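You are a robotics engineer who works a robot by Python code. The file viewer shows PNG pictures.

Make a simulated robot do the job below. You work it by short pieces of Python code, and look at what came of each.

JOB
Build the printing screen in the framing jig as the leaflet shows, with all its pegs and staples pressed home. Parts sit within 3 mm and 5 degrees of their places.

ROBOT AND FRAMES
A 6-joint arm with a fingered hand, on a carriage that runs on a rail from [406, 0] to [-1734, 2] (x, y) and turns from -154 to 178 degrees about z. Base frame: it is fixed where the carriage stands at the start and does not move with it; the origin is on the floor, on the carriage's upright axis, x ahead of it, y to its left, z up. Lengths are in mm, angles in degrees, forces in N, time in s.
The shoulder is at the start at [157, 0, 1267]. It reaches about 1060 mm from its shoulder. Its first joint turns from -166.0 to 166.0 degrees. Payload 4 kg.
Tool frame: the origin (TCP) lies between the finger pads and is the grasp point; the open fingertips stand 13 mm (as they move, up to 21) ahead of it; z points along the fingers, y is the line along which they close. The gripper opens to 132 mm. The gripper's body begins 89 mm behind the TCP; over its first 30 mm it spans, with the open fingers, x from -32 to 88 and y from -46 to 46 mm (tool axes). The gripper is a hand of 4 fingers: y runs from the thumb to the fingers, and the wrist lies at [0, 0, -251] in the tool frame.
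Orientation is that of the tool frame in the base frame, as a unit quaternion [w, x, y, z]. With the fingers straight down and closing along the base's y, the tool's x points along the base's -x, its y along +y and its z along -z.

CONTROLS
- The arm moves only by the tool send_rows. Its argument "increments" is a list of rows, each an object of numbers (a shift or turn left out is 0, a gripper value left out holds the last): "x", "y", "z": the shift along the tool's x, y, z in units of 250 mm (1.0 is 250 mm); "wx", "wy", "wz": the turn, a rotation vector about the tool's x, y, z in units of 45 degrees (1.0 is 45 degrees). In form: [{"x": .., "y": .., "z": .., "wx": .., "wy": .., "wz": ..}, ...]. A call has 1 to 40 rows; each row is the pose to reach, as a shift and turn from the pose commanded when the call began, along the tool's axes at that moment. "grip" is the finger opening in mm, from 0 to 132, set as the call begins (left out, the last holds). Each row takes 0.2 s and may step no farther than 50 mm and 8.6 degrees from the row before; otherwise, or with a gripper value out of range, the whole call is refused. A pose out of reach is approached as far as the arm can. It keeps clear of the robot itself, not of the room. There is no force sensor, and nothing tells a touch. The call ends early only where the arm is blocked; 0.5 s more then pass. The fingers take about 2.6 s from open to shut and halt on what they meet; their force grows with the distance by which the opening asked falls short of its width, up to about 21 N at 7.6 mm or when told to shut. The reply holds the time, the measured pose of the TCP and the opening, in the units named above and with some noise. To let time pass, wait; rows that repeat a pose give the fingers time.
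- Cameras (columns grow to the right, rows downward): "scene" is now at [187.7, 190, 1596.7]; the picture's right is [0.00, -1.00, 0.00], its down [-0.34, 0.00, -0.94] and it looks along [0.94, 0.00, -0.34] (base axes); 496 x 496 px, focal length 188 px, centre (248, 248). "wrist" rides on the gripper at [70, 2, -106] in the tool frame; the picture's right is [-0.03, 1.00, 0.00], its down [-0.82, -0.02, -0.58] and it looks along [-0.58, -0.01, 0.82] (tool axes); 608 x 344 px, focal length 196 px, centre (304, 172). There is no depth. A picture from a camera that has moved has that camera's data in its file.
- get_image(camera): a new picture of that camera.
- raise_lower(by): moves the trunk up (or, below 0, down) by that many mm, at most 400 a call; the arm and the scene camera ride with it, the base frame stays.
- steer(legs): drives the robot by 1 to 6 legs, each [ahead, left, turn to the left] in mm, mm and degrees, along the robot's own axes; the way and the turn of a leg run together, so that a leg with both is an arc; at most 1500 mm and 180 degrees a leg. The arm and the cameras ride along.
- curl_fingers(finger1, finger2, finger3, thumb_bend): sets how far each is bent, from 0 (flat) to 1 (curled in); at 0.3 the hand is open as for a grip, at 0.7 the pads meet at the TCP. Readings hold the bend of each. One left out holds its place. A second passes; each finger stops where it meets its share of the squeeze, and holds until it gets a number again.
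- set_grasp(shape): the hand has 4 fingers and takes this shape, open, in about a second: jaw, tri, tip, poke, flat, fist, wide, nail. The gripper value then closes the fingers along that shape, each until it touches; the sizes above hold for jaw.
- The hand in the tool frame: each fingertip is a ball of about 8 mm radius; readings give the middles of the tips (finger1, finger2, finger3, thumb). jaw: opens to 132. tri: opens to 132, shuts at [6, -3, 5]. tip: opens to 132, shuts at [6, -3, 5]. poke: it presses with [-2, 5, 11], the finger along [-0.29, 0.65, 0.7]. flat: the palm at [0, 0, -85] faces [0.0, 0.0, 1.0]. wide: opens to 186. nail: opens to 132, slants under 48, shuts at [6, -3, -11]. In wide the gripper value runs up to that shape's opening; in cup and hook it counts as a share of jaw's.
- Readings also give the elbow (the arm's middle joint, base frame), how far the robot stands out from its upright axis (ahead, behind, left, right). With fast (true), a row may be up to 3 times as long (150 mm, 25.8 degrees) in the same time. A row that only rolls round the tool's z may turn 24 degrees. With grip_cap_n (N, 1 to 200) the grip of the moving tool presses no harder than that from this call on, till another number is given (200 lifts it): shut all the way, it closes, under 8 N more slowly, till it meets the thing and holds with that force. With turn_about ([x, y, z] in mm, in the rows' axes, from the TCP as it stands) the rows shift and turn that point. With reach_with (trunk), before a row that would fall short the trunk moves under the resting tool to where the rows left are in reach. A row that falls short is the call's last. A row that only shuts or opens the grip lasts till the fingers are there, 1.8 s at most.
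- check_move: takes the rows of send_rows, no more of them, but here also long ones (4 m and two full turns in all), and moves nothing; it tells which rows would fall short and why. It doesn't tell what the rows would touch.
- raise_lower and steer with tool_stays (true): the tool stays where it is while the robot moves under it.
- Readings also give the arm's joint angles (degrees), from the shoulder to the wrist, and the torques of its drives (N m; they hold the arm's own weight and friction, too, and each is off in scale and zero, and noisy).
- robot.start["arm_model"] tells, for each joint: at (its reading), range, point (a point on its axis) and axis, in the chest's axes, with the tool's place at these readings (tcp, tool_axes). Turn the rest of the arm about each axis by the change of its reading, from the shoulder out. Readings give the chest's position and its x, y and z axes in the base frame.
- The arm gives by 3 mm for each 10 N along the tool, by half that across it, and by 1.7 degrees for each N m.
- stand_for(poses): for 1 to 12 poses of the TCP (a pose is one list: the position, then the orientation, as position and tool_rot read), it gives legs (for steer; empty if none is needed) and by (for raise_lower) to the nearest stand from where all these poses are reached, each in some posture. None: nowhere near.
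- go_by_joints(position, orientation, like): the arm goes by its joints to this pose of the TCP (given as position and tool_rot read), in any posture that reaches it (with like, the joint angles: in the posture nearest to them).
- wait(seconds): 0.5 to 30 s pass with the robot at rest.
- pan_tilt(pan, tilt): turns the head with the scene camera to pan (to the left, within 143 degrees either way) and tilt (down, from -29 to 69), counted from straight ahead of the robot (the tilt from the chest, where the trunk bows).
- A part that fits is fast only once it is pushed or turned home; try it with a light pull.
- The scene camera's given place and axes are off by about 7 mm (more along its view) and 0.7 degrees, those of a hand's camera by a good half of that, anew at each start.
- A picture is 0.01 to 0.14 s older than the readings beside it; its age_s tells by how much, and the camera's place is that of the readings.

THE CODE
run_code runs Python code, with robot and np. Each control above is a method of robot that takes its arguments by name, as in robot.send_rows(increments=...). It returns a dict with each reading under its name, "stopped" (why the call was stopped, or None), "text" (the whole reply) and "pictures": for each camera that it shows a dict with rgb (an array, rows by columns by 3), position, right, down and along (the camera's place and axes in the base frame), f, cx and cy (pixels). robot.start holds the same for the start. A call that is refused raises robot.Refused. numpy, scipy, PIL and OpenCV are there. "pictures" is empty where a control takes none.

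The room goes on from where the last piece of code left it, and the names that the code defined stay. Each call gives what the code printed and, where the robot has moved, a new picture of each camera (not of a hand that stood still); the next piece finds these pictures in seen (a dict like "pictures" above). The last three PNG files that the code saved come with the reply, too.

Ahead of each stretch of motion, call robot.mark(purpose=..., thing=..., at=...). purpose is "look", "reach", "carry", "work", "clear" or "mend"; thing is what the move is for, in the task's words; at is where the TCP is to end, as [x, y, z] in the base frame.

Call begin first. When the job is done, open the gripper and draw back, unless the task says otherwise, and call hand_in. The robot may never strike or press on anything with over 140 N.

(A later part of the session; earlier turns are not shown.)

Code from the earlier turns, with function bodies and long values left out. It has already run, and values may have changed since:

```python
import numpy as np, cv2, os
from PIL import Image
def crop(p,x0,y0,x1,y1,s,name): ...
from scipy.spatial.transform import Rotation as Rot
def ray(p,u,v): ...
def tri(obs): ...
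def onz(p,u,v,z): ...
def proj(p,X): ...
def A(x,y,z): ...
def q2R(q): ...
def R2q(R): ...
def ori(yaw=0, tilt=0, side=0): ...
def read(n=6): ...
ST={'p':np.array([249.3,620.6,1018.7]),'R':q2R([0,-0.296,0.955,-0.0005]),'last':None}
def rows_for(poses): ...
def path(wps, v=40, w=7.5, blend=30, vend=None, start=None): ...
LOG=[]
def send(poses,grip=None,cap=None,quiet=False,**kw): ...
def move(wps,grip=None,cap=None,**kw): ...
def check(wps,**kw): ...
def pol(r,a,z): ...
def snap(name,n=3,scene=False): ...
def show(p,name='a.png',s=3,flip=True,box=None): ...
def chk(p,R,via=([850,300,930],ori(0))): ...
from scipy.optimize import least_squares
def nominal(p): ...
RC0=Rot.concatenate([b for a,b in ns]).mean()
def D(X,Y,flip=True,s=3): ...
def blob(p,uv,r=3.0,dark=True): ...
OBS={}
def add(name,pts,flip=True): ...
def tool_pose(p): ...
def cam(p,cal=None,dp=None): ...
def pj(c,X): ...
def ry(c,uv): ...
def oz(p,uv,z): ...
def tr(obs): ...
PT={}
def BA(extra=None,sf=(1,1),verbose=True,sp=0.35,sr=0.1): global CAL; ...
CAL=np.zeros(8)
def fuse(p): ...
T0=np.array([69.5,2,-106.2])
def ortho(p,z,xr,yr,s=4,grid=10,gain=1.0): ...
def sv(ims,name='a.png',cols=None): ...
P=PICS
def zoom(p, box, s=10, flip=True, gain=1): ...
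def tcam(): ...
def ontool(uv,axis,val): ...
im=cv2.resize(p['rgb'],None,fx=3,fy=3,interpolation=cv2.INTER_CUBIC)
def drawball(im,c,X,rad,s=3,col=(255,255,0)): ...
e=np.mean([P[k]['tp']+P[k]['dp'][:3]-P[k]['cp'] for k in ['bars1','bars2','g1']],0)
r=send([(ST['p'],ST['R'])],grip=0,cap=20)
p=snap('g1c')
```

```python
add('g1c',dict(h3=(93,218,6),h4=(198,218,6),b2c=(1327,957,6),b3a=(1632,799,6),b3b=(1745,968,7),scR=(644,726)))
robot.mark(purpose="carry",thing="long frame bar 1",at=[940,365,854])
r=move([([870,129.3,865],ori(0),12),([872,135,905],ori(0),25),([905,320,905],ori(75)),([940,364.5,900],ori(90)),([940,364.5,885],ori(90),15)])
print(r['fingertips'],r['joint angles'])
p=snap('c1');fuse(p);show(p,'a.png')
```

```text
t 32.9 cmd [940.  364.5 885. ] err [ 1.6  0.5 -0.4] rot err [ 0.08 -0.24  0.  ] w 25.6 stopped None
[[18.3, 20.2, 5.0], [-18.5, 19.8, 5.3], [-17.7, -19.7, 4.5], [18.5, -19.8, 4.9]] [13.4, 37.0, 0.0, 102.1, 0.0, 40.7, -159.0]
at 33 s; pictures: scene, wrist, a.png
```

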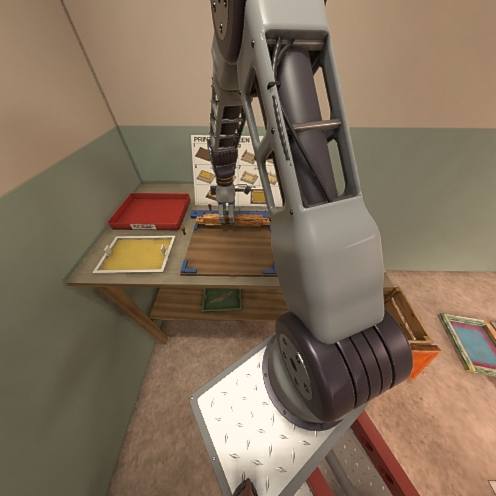

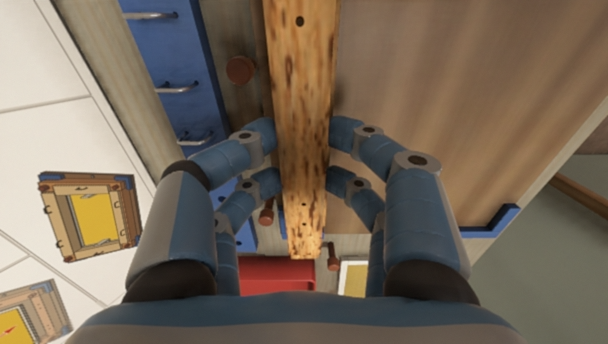

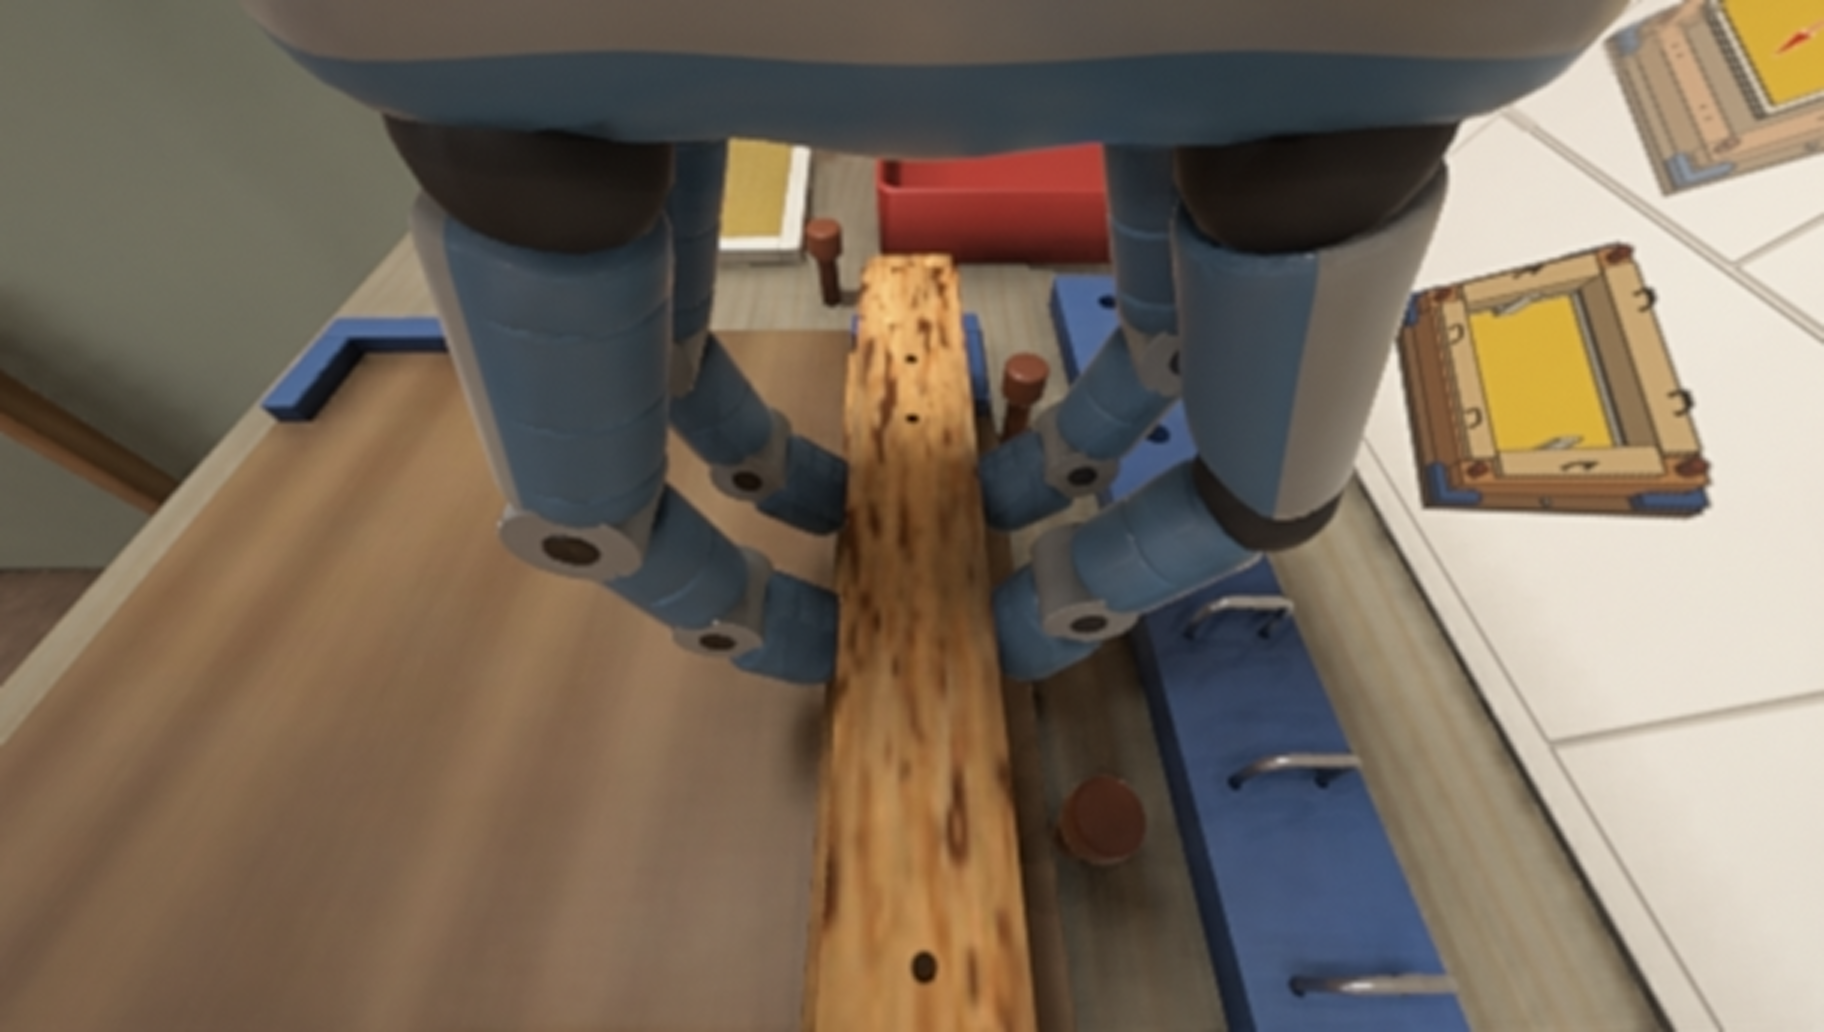

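```python
def patch(p,X,e1,e2,h,st):
    g=np.arange(-h,h+1e-6,st);Q=X+g[:,None,None]*e1+g[None,:,None]*e2
    uv=(pj(cam(p),Q)-0.5).astype(np.float32)
    if uv[...,0].min()<1 or uv[...,0].max()>606 or uv[...,1].min()<1 or uv[...,1].max()>342 or ((X-cam(p)[0])@cam(p)[1][:,2])<20: return None
    if 'g' not in p: p['g']=cv2.cvtColor(p['rgb'],cv2.COLOR_RGB2GRAY).astype(np.float32)
    return cv2.remap(p['g'],uv[...,0],uv[...,1],cv2.INTER_CUBIC)
def track(ref,p,X,e1,e2,h=8,srch=5,st=0.5,thr=0.9):
    a=patch(ref,X,e1,e2,h,st);b=patch(p,X,e1,e2,h+srch,st)
    if a is None or b is None: return None
    a=cv2.GaussianBlur(a,(0,0),1.5);b=cv2.GaussianBlur(b,(0,0),1.5)
    m=cv2.matchTemplate(b,a,cv2.TM_CCOEFF_NORMED);i,j=np.unravel_index(m.argmax(),m.shape)
    if m[i,j]<thr or min(i,j)==0 or max(i,j)>=m.shape[0]-1: return None
    f=lambda l,c,r:0.5*(l-r)/(l-2*c+r)
    di=(i+f(m[i-1,j],m[i,j],m[i+1,j]))*st-srch;dj=(j+f(m[i,j-1],m[i,j],m[i,j+1]))*st-srch
    return tuple(pj(cam(p),X+di*e1+dj*e2))
Xa,_=tr([(P['leaf2'],D(941,402)),(P['rack1'],D(922,301)),(P['peg1'],D(1478,192))]);print(Xa,_)
Xb,_=tr([(P['leaf2'],D(657,650)),(P['rack1'],D(752,456))]);print(Xb,_)
Xc,_=tr([(P['leaf2'],D(86,408)),(P['peg1'],D(952,194))]);print(Xc,_)
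e2=PT['lBL']-PT['lBR'];e2/=np.linalg.norm(e2);e1=(Xc-PT['lBL']);e1-=e2*(e1@e2);e1/=np.linalg.norm(e1);LN=np.cross(e1,e2);print(e1,e2,(Xb-PT['lBL'])@LN)
LE1,LE2,LO=e1,e2,PT['lBR'].copy()
def onplane(p,uv,O,N):
    o,d=ry(cam(p),uv);return o+d*((O-o)@N)/(d@N)
LF={}
for i,(X,Y) in enumerate([(845,715),(1040,715),(845,860),(1040,860),(680,668),(790,668),(875,668),(657,650),(940,650),(660,890),(100,657),(375,650),(315,685),(520,750),(235,800),(450,865),(380,775),(1135,625),(975,585),(850,625),(690,590),(900,540),(960,430),(675,430),(100,435),(120,580),(290,625),(110,180),(165,210),(335,265),(270,355),(105,300)]):
    LF['L%d'%i]=onplane(P['leaf2'],D(X,Y),LO,LN)
add('c1',dict(h1=(1106,301,3.5),h4=(1158,434,4.5)))
def addleaf(v):
    n=0
    for k,X in LF.items():
        uv=tuple(pj(cam(P[v]),X)) if v=='leaf2' else track(P['leaf2'],P[v],X,LE1,LE2,h=9)
        if uv: OBS.setdefault(v,{})[k]=uv;n+=1
    return n
for v in OBS: print(v,addleaf(v))
BA(verbose=False,sp=0.4,sr=0.1)
print({v:P[v]['dp'].round(2) for v in OBS})
```

```text
[1183.18052765  230.83057343  985.20667168] [1.2, 0.29, 0.49]
[1154.58860591  332.38857454  904.70136364] [0.67, 0.4]
[1200.77731548  533.24461289  981.73809939] [0.39, 0.24]
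[ 0.50359315 -0.01143933  0.8638652 ] [0.01689756 0.99985148 0.00338957] -1.4967027400786492
moved c1 h1 [-1.3 -0.4]
peg1 13
mesh1 4
rack1 15
bars1 10
bars2 0
leaf1 22
leaf2 32
g1 3
g1c 2
c1 6
cal [ 1.46  0.09 -2.3  -0.2   0.32 -0.36  0.17  0.03] sd [0.7  0.48 0.86 0.08 0.06 0.06 0.26 0.05] rms 5.91
{'peg1': array([-0.14,  0.23, -0.01,  0.01, -0.03, -0.01]), 'mesh1': array([ 0.06, -0.2 , -0.09,  0.03,  0.02, -0.01]), 'rack1': array([-0.32,  0.57,  0.22,  0.11, -0.03, -0.  ]), 'bars1': array([ 0.3 , -0.04,  0.01, -0.04,  0.05,  0.02]), 'bars2': array([ 0.21,  0.19,  0.11, -0.02, -0.01, -0.01]), 'leaf1': array([ 0.18, -0.33,  0.71, -0.08, -0.02, -0.1 ]), 'leaf2': array([ 0.18, -0.07, -0.36, -0.  ,  0.01, -0.01]), 'g1': array([-0.16, -0.02, -0.1 ,  0.02, -0.01,  0.01]), 'g1c': array([-0.42, -0.19,  0.03,  0.01, -0.01,  0.01]), 'c1': array([ 0.06, -0.06, -0.42, -0.01,  0.01,  0.17])}
at 33 s; pictures: none, as the robot has not moved
```

```python
def outl(th=0.7,drop=True):
    for v in OBS:
        for k in list(OBS[v]):
            if k in PT and sum(k in OBS[w] for w in OBS)>1:
                e=pj(cam(P[v]),PT[k])-OBS[v][k]
                if np.linalg.norm(e)>th:
                    print(v,k,e.round(1))
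                    if drop: OBS[v].pop(k)
outl(0.7)
BA(verbose=False,sp=0.4,sr=0.1)
for k in ['b1a','b1b','b1c','b2a','b2b','b2c','b3a','b3b','b4a','b4b','b3F','b1F','scR','h1','h4']: print(k,PT[k].round(1))
zb=839.5
sv([ortho(P['rack1'],zb,(895,985),(165,255),6),ortho(P['bars1'],zb,(895,985),(165,255),6),ortho(P['bars2'],zb,(685,775),(165,255),6),
    ortho(P['rack1'],zb,(895,985),(445,535),6),ortho(P['peg1'],zb,(895,985),(445,535),6),ortho(P['c1'],zb,(685,775),(445,535),6)],cols=3)
```

```text
peg1 lBR [ 0.7 -0.3]
c1 h4 [ -9.3 -29.4]
c1 L16 [0.1 1.5]
cal [ 0.76  0.32 -2.44 -0.18  0.3  -0.35  0.07 -0.01] sd [0.66 0.48 0.85 0.08 0.06 0.06 0.26 0.05] rms 0.39
b1a [927.5 129.6 848.9]
b1b [905.5 129.6 848.9]
b1c [797.2 129.7 848.3]
b2a [927.7  72.3 848.3]
b2b [905.5  72.5 848.4]
b2c [797.1  72.5 848.6]
b3a [816.9  13.9 849.3]
b3b [794.8  13.7 849.1]
b4a [832.  -41.2 849.2]
b4b [809.9 -41.1 849.3]
b3F [911.3  13.3 848.4]
b1F [986.5 129.4 833.6]
scR [836.4 185.8 832. ]
h1 [1031.6  524.3  834.6]
h4 [1031.4  404.4  834.4]
at 33 s; pictures: a.png
```

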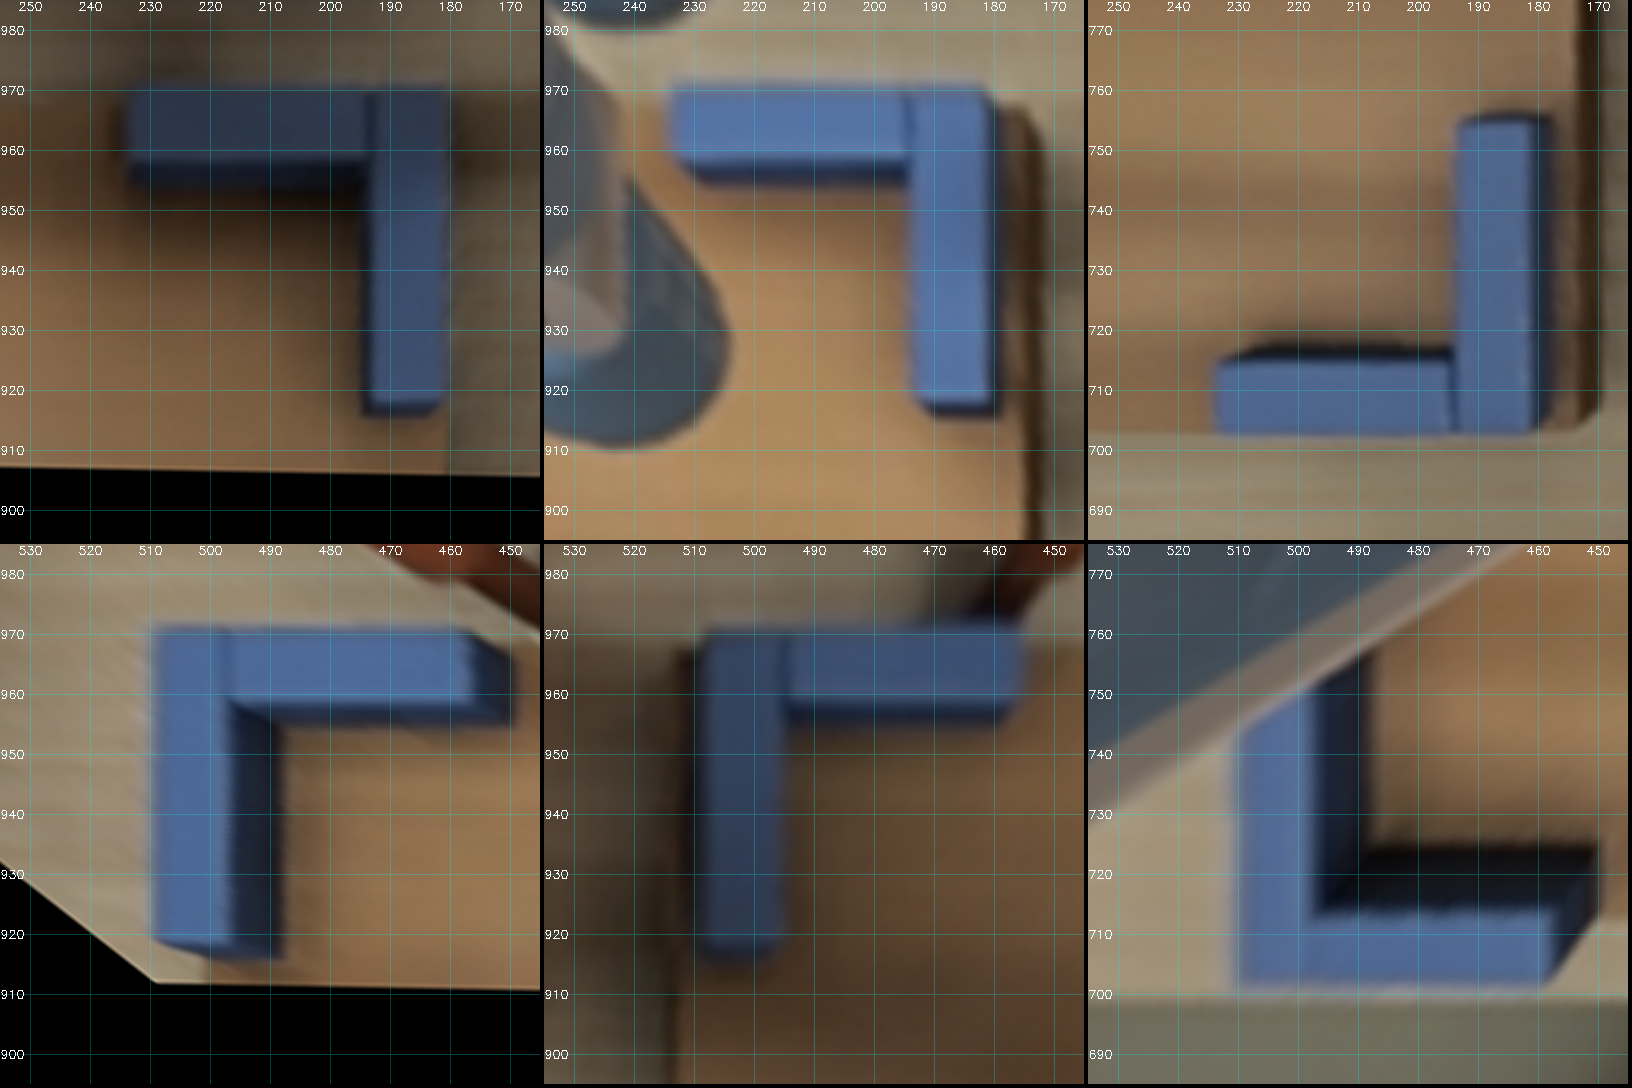

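```python
from scipy.ndimage import map_coordinates
def edgepts(p,c,A_,B_,n=8,rng=1.6,minc=4,sign=0):
    if 'f32' not in p: p['f32']=p['rgb'].astype(np.float32)
    a,b=pj(c,A_),pj(c,B_);t=(b-a)/np.linalg.norm(b-a);nn=np.array([-t[1],t[0]]);out=[]
    s=np.arange(-rng-0.5,rng+0.51,0.1)
    for f in (np.arange(n)+.5)/n:
        m=pj(c,np.array(A_)*(1-f)+np.array(B_)*f)
        if not(4<m[0]<604 and 3<m[1]<341): continue
        q=m[None,None]+s[:,None,None]*nn+np.array([-1,0,1])[None,:,None]*t-0.5
        x0,y0=max(int(m[0])-9,0),max(int(m[1])-9,0);sub=p['f32'][y0:y0+19,x0:x0+19]
        v=np.stack([map_coordinates(sub[...,k],[q[...,1]-y0,q[...,0]-x0],order=3,mode='nearest').mean(1) for k in range(3)],1)
        dv=v[10:]-v[:-10];g=np.linalg.norm(dv,axis=1);i=g.argmax()
        if i==0 or i==len(g)-1 or g[i]<minc: continue
        out.append((f,m+nn*s[5+i],nn))
    return out
def fitedges(model,x0,prior,iters=4,rng=(2.5,1.6,1.2,1.2),n=8,camf=None,minc=4):
    # model(x)-> list of (view,A,B)
    x=np.array(x0,float);x0=x.copy();camf=camf or (lambda v:cam(P[v]))
    for it in range(iters):
        segs=model(x);cs={v:camf(v) for v,_,_ in segs}
        E=[edgepts(P[v],cs[v],A_,B_,n,rng[min(it,len(rng)-1)],minc) for v,A_,B_ in segs]
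        def res(x,split=False):
            out=[]
            for (v,A_,B_),e in zip(model(x),E):
                out.append(np.array([(pj(cs[v],np.array(A_)*(1-f)+np.array(B_)*f)-m)@nn/0.3 for f,m,nn in e]))
            if split: return out
            return np.concatenate(out+[(x-x0)/np.array(prior)])
        s=least_squares(res,x,loss='soft_l1',f_scale=1);x=s.x
    return x,[(len(r_),round(float(np.median(r_)*0.3),2) if len(r_) else None) for r_ in res(x,True)]
def Rz(a): return Rot.from_euler('z',a,degrees=True)
def jigm(x):
    cx,cy,yaw,z,hx,hy,w=x;out=[]
    for v,sx,sy in [('rack1',1,-1),('bars1',1,-1),('peg1',1,-1),('bars2',-1,-1),('rack1',1,1),('peg1',1,1),('c1',-1,1)]:
        T=lambda a,b:Rz(yaw).apply([sx*a,sy*b,0])+[cx,cy,z]
        for d in (0,w):
            out.append((v,T(hx+d,hy-4),T(hx+d,hy-34)));out.append((v,T(hx-4,hy+d),T(hx-30,hy+d)))
    return out
JX,e=fitedges(jigm,[836.6,344.4,0,841,121,151,12],[5,5,1,5,5,5,2]);print(JX.round(2));print(e)
print(oz(P['peg1'],OBS['peg1']['scL'],832),PT['scR'])
# held bar in tool frame
def inhand(p,pts,z):
    return np.array([ontool(blob(p,D(a,b),r_),2,z) for a,b,r_ in pts])
for v in ['g1c','c1']:
    for z in (-1.5,-2.5): print(v,z,inhand(P[v],[(911,359,2.5),(912,418,2.5),(925,967,6)],z).round(2).tolist())
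print(P['g1c']['tp']+P['g1c']['dp'][:3],P['c1']['tp']+P['c1']['dp'][:3])
```

```text
[ 8.3654e+02  3.4455e+02 -4.0000e-02  8.4051e+02  1.2133e+02  1.5122e+02
  1.2530e+01]
[(8, 0.2), (8, 0.03), (8, 0.14), (8, -0.35), (8, 0.0), (8, -0.2), (8, -0.11), (8, -0.09), (8, 0.05), (8, -0.2), (8, -0.11), (3, 1.16), (8, 0.07), (8, -0.43), (8, -0.01), (8, -0.1), (8, 0.0), (8, 0.12), (8, 0.02), (8, -0.04), (8, 0.0), (8, 0.24), (8, 0.01), (8, 0.07), (8, -0.12), (8, 0.13), (8, 0.16), (8, 0.23)]
[837.35396647 503.80678033 832.        ] [836.36827327 185.77104997 832.00806816]
g1c -1.5 [[-58.42, 0.07, -1.5], [-36.17, 0.18, -1.5], [74.01, 0.32, -1.5]]
g1c -2.5 [[-57.22, 0.09, -2.5], [-35.18, 0.2, -2.5], [73.98, 0.34, -2.5]]
c1 -1.5 [[-58.93, 0.01, -1.5], [-36.08, 0.09, -1.5], [74.07, 0.5, -1.5]]
c1 -2.5 [[-57.73, 0.03, -2.5], [-35.09, 0.11, -2.5], [74.03, 0.51, -2.5]]
[871.03220097 129.99471828 845.72556416] [941.05021021 365.03963339 885.18351426]
at 33 s; pictures: none, as the robot has not moved
```

```python
JC=np.array([836.5,344.6])
def actual(p): 
    dp=p.get('dp',np.zeros(6));return p['tp']+dp[:3],Rot.from_rotvec(np.radians(dp[3:]))*p['tR']
def yawof(R): 
    v=R.apply([-1,0,0]);return np.degrees(np.arctan2(v[1],v[0]))
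def rep(p):
    t,R=actual(p);print('actual',t.round(2),'rot err',np.degrees((R*p['cR'].inv()).as_rotvec()).round(2),'yaw',yawof(R).round(2),'pos err',(t-p['cp']).round(2))
rep(P['c1'])
r=move([([940.8,364.0,866],ori(90.05),12)])
p=snap('c1b');fuse(p);rep(p);show(p,'a.png')
print(addleaf('c1b'))
```

```text
actual [941.05 365.04 885.18] rot err [ 0.03 -0.12  0.05] yaw 90.05 pos err [1.05 0.54 0.18]
t 34.1 cmd [940.8 364.  866. ] err [ 1.8  0.4 -0.3] rot err [ 0.08 -0.24 -0.05] w 25.6 stopped None
actual [942.01 363.6  866.52] rot err [ 0.09 -0.18 -0.01] yaw 90.04 pos err [ 1.21 -0.4   0.52]
4
at 34 s; pictures: scene, wrist, a.png
```

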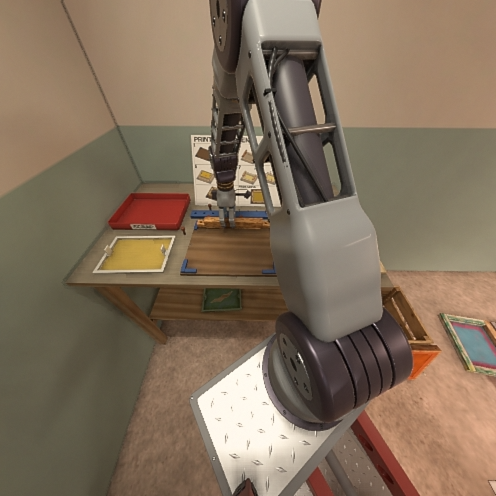

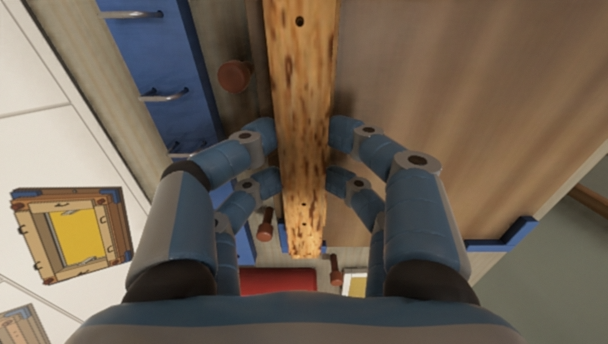

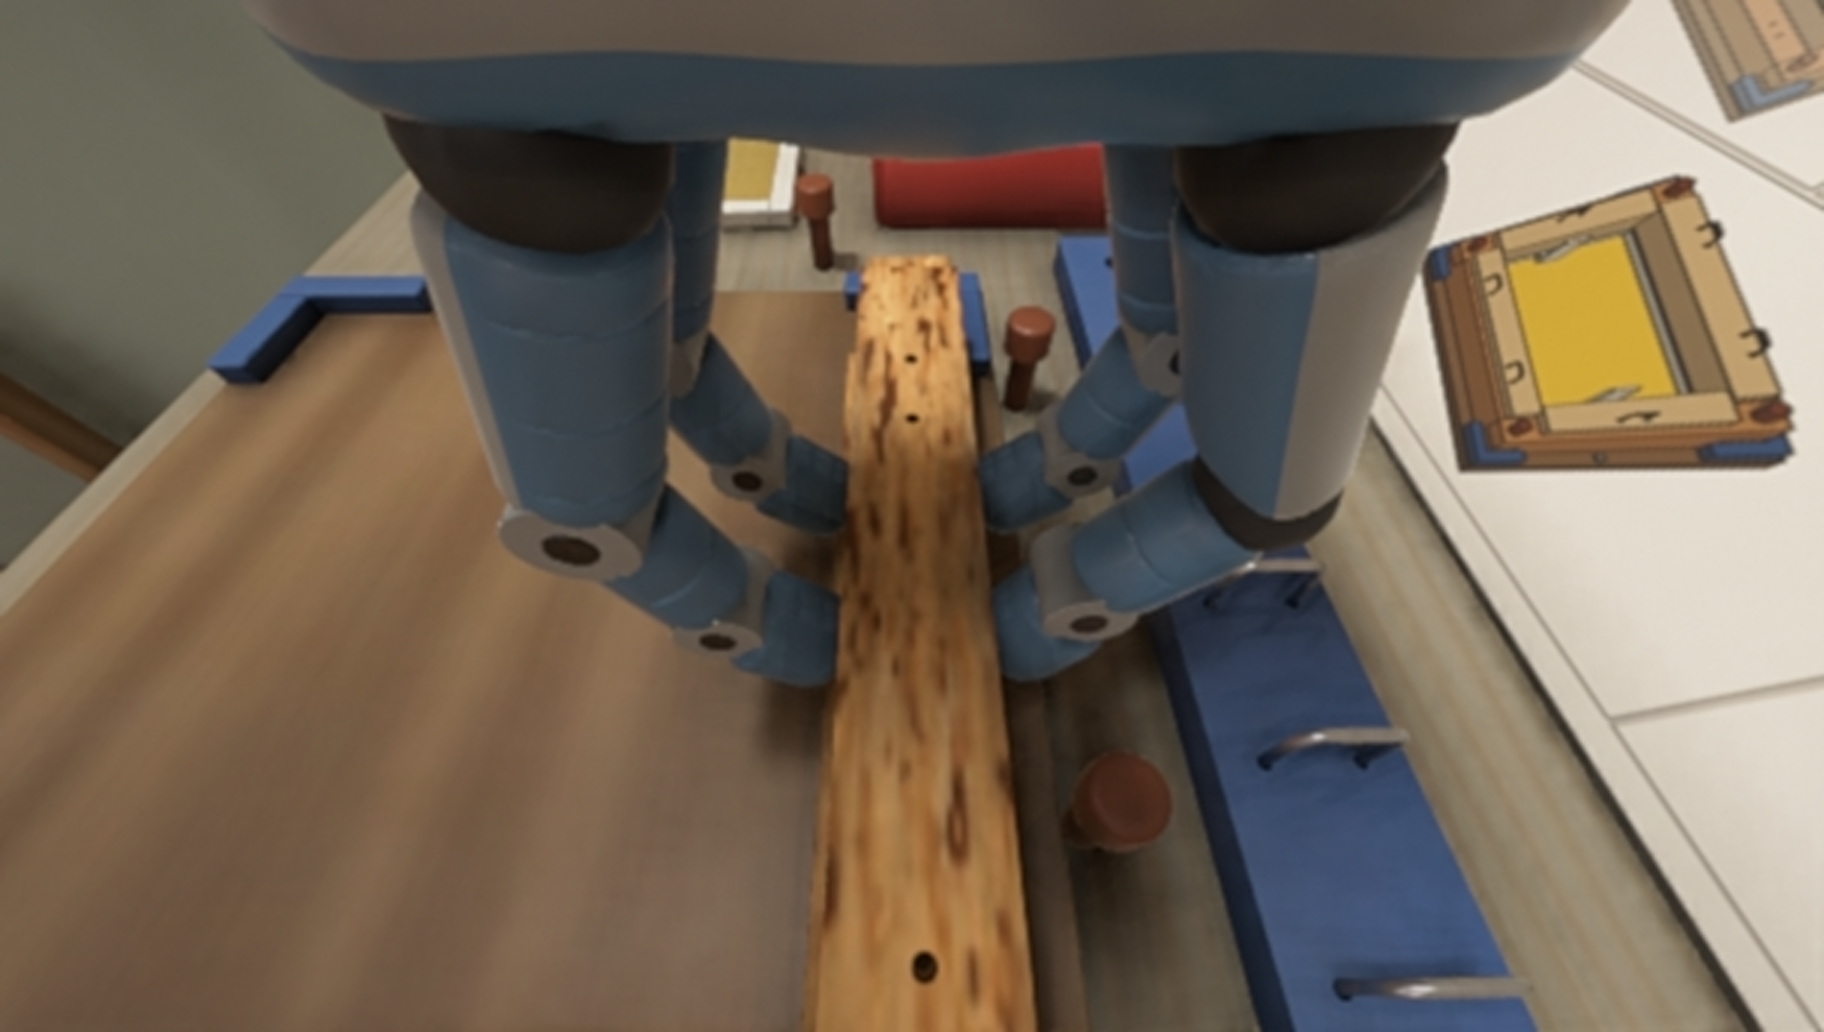

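```python
def blocksegs(corners):
    cx,cy,yaw,z,hx,hy,w=JX;out=[]
    for c in corners:
        sx,sy=c[:2];which=c[2] if len(c)>2 else 'abcd'
        T=lambda a,b:Rz(yaw).apply([sx*a,sy*b,0])+[cx,cy,z]
        if 'a' in which: out.append((T(hx,hy-4),T(hx,hy-34)))
        if 'b' in which: out.append((T(hx-4,hy),T(hx-30,hy)))
        if 'c' in which: out.append((T(hx+w,hy-4),T(hx+w,hy-34)))
        if 'd' in which: out.append((T(hx-4,hy+w),T(hx-30,hy+w)))
    return out
def locate(name,pts=None,segs=(),leaf=True,sp=0.5,sr=0.12,verbose=True):
    p=P[name];dp=np.zeros(6);p['dp']=dp;obs=list(pts or [])
    if leaf:
        for k,X in LF.items():
            if k in PT:
                uv=track(P['leaf2'],p,X,LE1,LE2,h=9)
                if uv: obs.append((PT[k],uv))
    for it in range(3):
        c=cam(p,dp=dp);E=[edgepts(p,c,a,b,6,1.6 if it==0 else 1.2) for a,b in segs]
        def res(d):
            c=cam(p,dp=d);out=[d/np.array([sp]*3+[sr]*3)]
            for X,uv in obs: out.append((pj(c,X)-uv)/0.25)
            for (a,b),e in zip(segs,E): out.append(np.array([(pj(c,a*(1-f)+b*f)-m)@nn/0.5 for f,m,nn in e]))
            return np.concatenate(out)
        s=least_squares(res,dp,loss='soft_l1',f_scale=1.5);dp=s.x
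    p['dp']=dp
    if verbose: print(name,'n',len(obs),sum(map(len,E)),'dp',dp.round(2),'rms',np.sqrt(np.mean(s.fun**2)).round(2));rep(p)
OBS.pop('c1b',None)
locate('c1b',segs=blocksegs([(-1,1),(1,1,'c')]))
locate('c1',segs=blocksegs([(-1,1),(1,1,'c')]))
print(inhand(P['c1b'],[(911,359,2.5),(912,418,2.5),(925,967,6)],-3).round(2))
```

```text
c1b n 4 30 dp [ 0.14  0.46  0.38 -0.02 -0.13 -0.05] rms 2.08
actual [942.15 364.06 866.89] rot err [ 0.08 -0.31 -0.06] yaw 89.99 pos err [1.35 0.06 0.89]
c1 n 6 30 dp [-0.23 -0.2   0.35 -0.03 -0.14  0.06] rms 1.1
actual [940.81 364.85 885.68] rot err [ 0.04 -0.27  0.09] yaw 90.09 pos err [0.81 0.35 0.68]
[[-5.714e+01  7.000e-02 -3.000e+00]
 [-3.462e+01  1.600e-01 -3.000e+00]
 [ 7.400e+01  4.500e-01 -3.000e+00]]
at 34 s; pictures: none, as the robot has not moved
```

```python
r=move([([940.3,364.3,863],ori(90.15),5),([940.3,364.3,853],ori(90.15),5)])
print(r['joint torques'],LOG[-2][5])
p=snap('c1c');fuse(p);locate('c1c',segs=blocksegs([(-1,1),(1,1,'c')]));show(p,'a.png')
print(inhand(p,[(911,359,2.5),(912,418,2.5),(925,967,6)],-3).round(2))
```

```text
t 35.3 cmd [940.3 364.3 853. ] err [ 0.9 -1.   4. ] rot err [ 0.16 -0.32 -0.15] w 25.9 stopped None
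[-1.49, -26.45, 0.52, -7.22, -0.28, -0.53, 0.23] [-0.83, -34.41, 0.58, -9.63, -0.27, 0.07, 0.12]
c1c n 3 30 dp [-0.22  1.21  0.58 -0.04 -0.18  0.02] rms 0.77
actual [941.36 364.06 857.66] rot err [ 0.07 -0.42 -0.11] yaw 90.04 pos err [ 1.06 -0.24  4.66]
[[-5.738e+01 -6.000e-02 -3.000e+00]
 [-3.503e+01  4.000e-02 -3.000e+00]
 [ 7.399e+01  5.000e-01 -3.000e+00]]
at 35 s; pictures: scene, wrist, a.png
```

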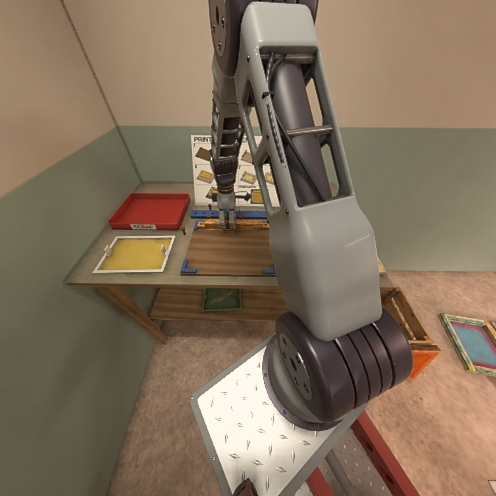

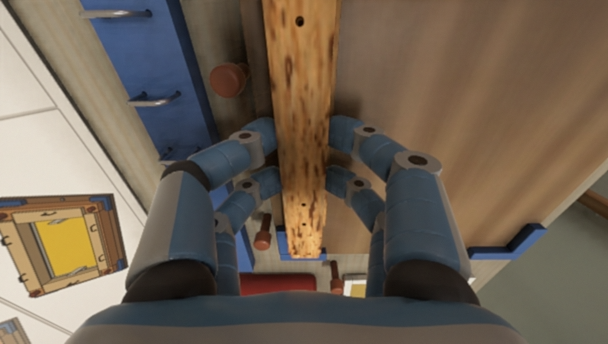

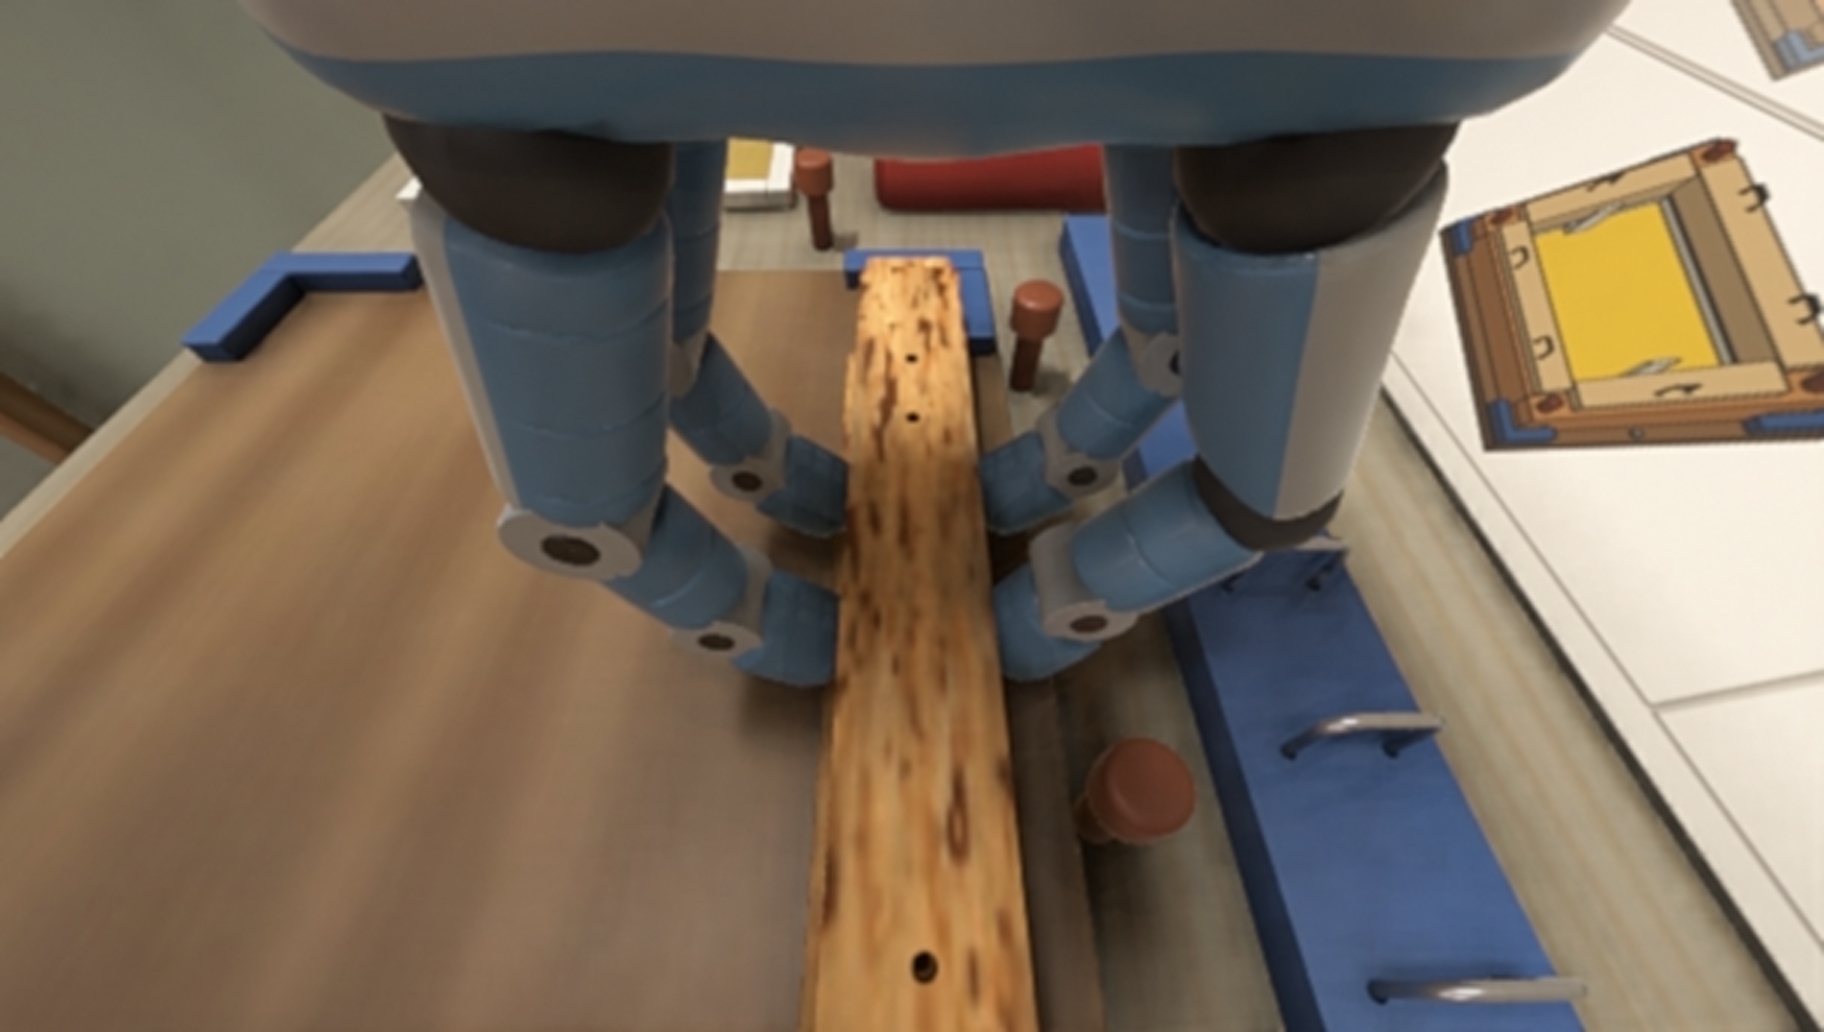

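```python
ST['p']=ST['p']+[1.0,0.3,0.6]
robot.mark(purpose="clear",thing="long frame bar 1",at=[941,364,900])
p0=ST['p'].copy()
send([(p0+[0,0,2.5],ST['R'])]*3,grip=40)
move([(p0+[0,0,22],None,12),([935,360,905],ori(88),25)])
p=snap('d1');fuse(p);locate('d1',segs=blocksegs([(-1,1),(1,1,'cd')]));show(p,'a.png')
sv(ortho(p,860.3,(900,980),(270,520),6),'b.png')
```

```text
t 36.4 cmd [941.3 364.6 856.1] err [ 0.2 -1.3 -0.5] rot err [ 0.08 -0.24 -0.23] w 39.4 stopped None
t 37.8 cmd [935. 360. 905.] err [-0.4 -1.3 -1. ] rot err [0.08 0.08 0.06] w 41.3 stopped None
d1 n 6 30 dp [-0.13  0.41  0.15 -0.   -0.15 -0.01] rms 0.94
actual [934.65 359.43 904.82] rot err [0.1  0.03 0.12] yaw 88.12 pos err [-0.35 -0.57 -0.18]
at 38 s; pictures: scene, wrist, a.png, b.png
```

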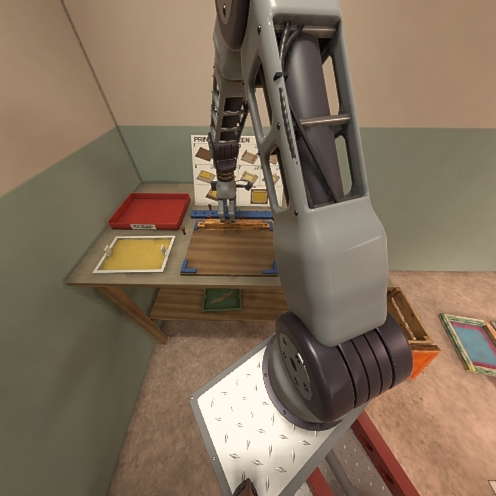

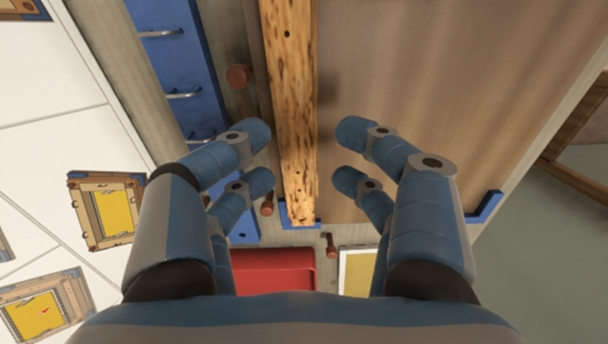

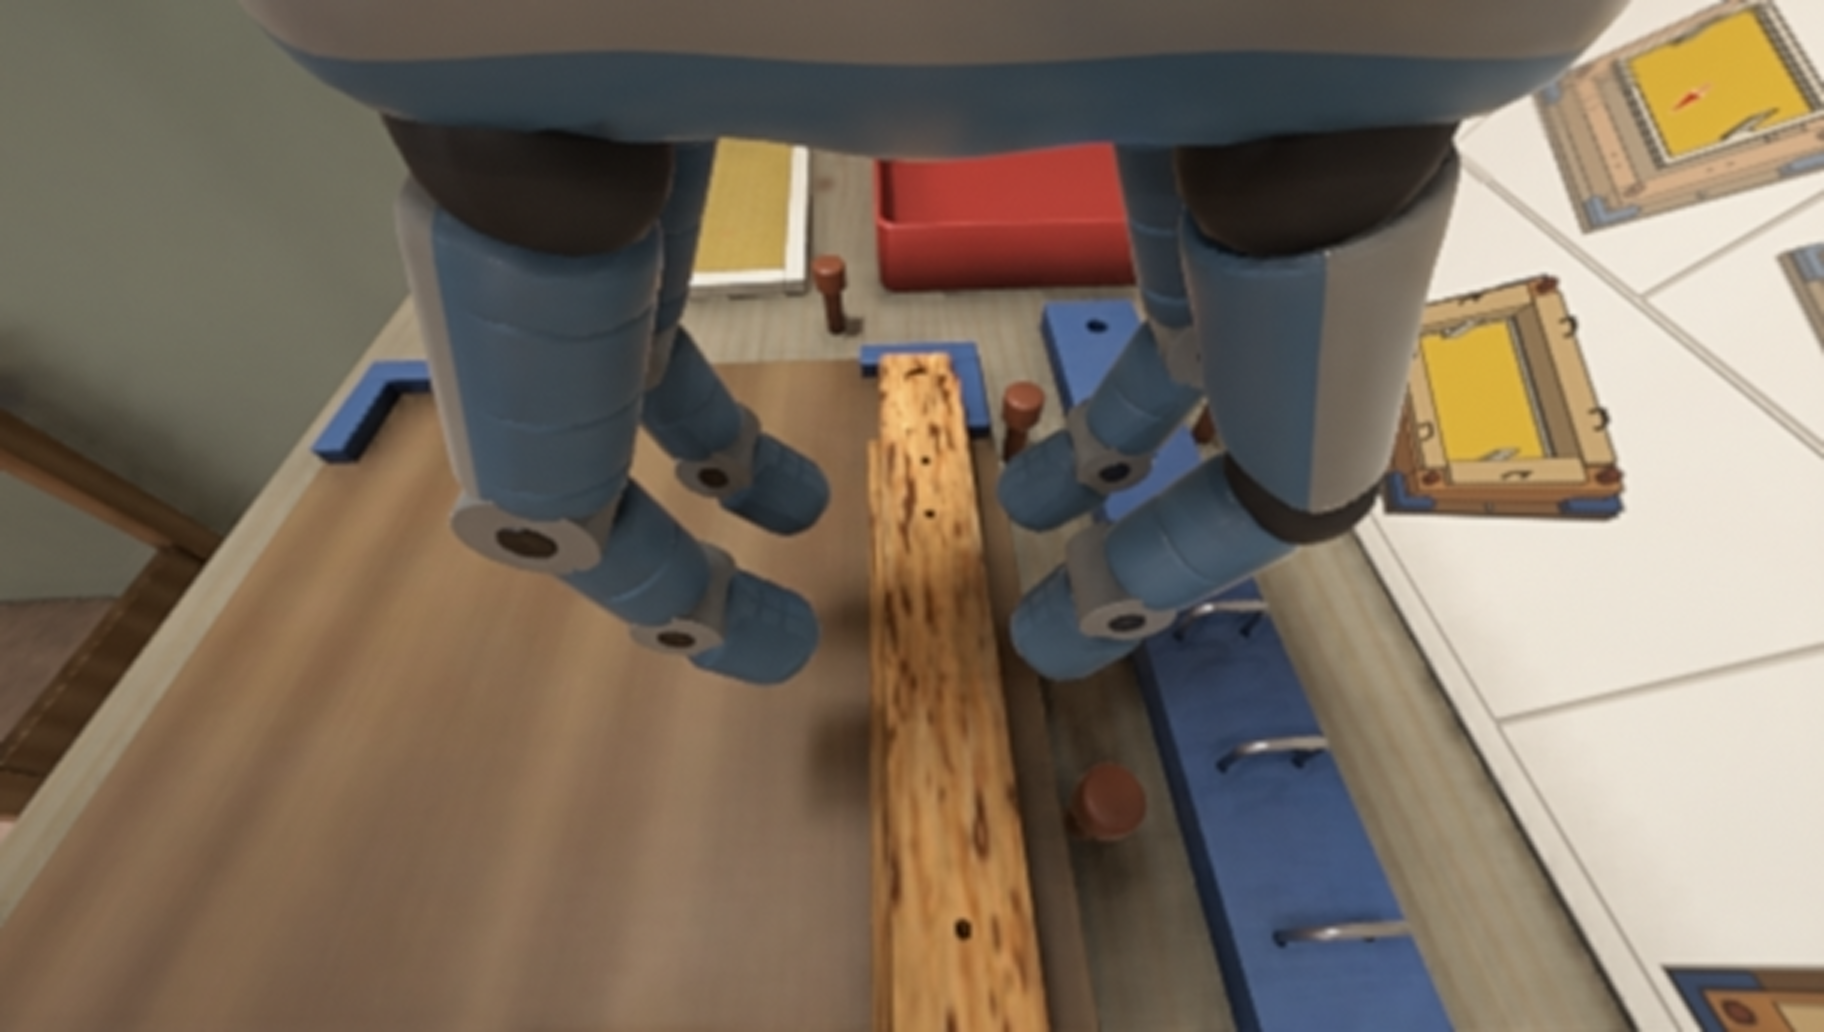

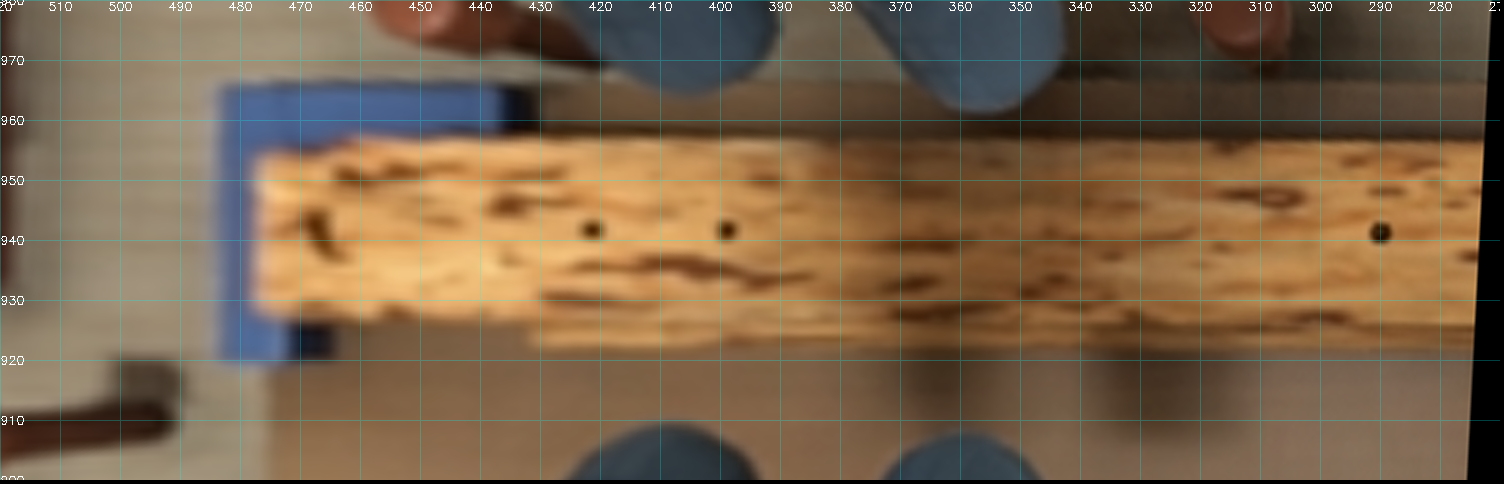

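```python
def holes(p,W,z,r=2.5):
    out=[]
    for x,y in W:
        X=np.array([x,y,z]);uv=pj(cam(p),X);L=(X-cam(p)[0])@cam(p)[1][:,2]
        out.append(oz(p,blob(p,uv,max(2.2,r*196/L+0.8)),z))
    return np.array(out)
print(holes(P['d1'],[(941.5,421),(941.5,399),(941.5,290)],860.3).round(2))
robot.mark(purpose="reach",thing="long frame bar 2",at=[871,72,845])
r=move([([880,130,905],ori(12)),([871,72.4,890],ori(0)),([871,72.4,866],ori(0),15)],grip=37)
p=snap('g2');fuse(p);rep(p);show(p,'a.png')
print(holes(p,[PT[k][:2] for k in ['b2a','b2b','b2c','b3a','b3b']],848.5).round(2))
```

```text
[[941.62 421.14 860.3 ]
 [941.57 398.75 860.3 ]
 [941.12 289.79 860.3 ]]
t 41.2 cmd [871.   72.4 866. ] err [-1.1  0.   0.3] rot err [-0.11  0.   -0.46] w 35.8 stopped None
actual [870.01  71.92 865.79] rot err [-0.08  0.05 -0.34] yaw -0.34 pos err [-0.99 -0.48 -0.21]
[[927.48  71.79 848.5 ]
 [905.51  71.86 848.5 ]
 [796.42  72.28 848.5 ]
 [816.36  13.09 848.5 ]
 [794.11  13.05 848.5 ]]
at 41 s; pictures: scene, wrist, a.png
```

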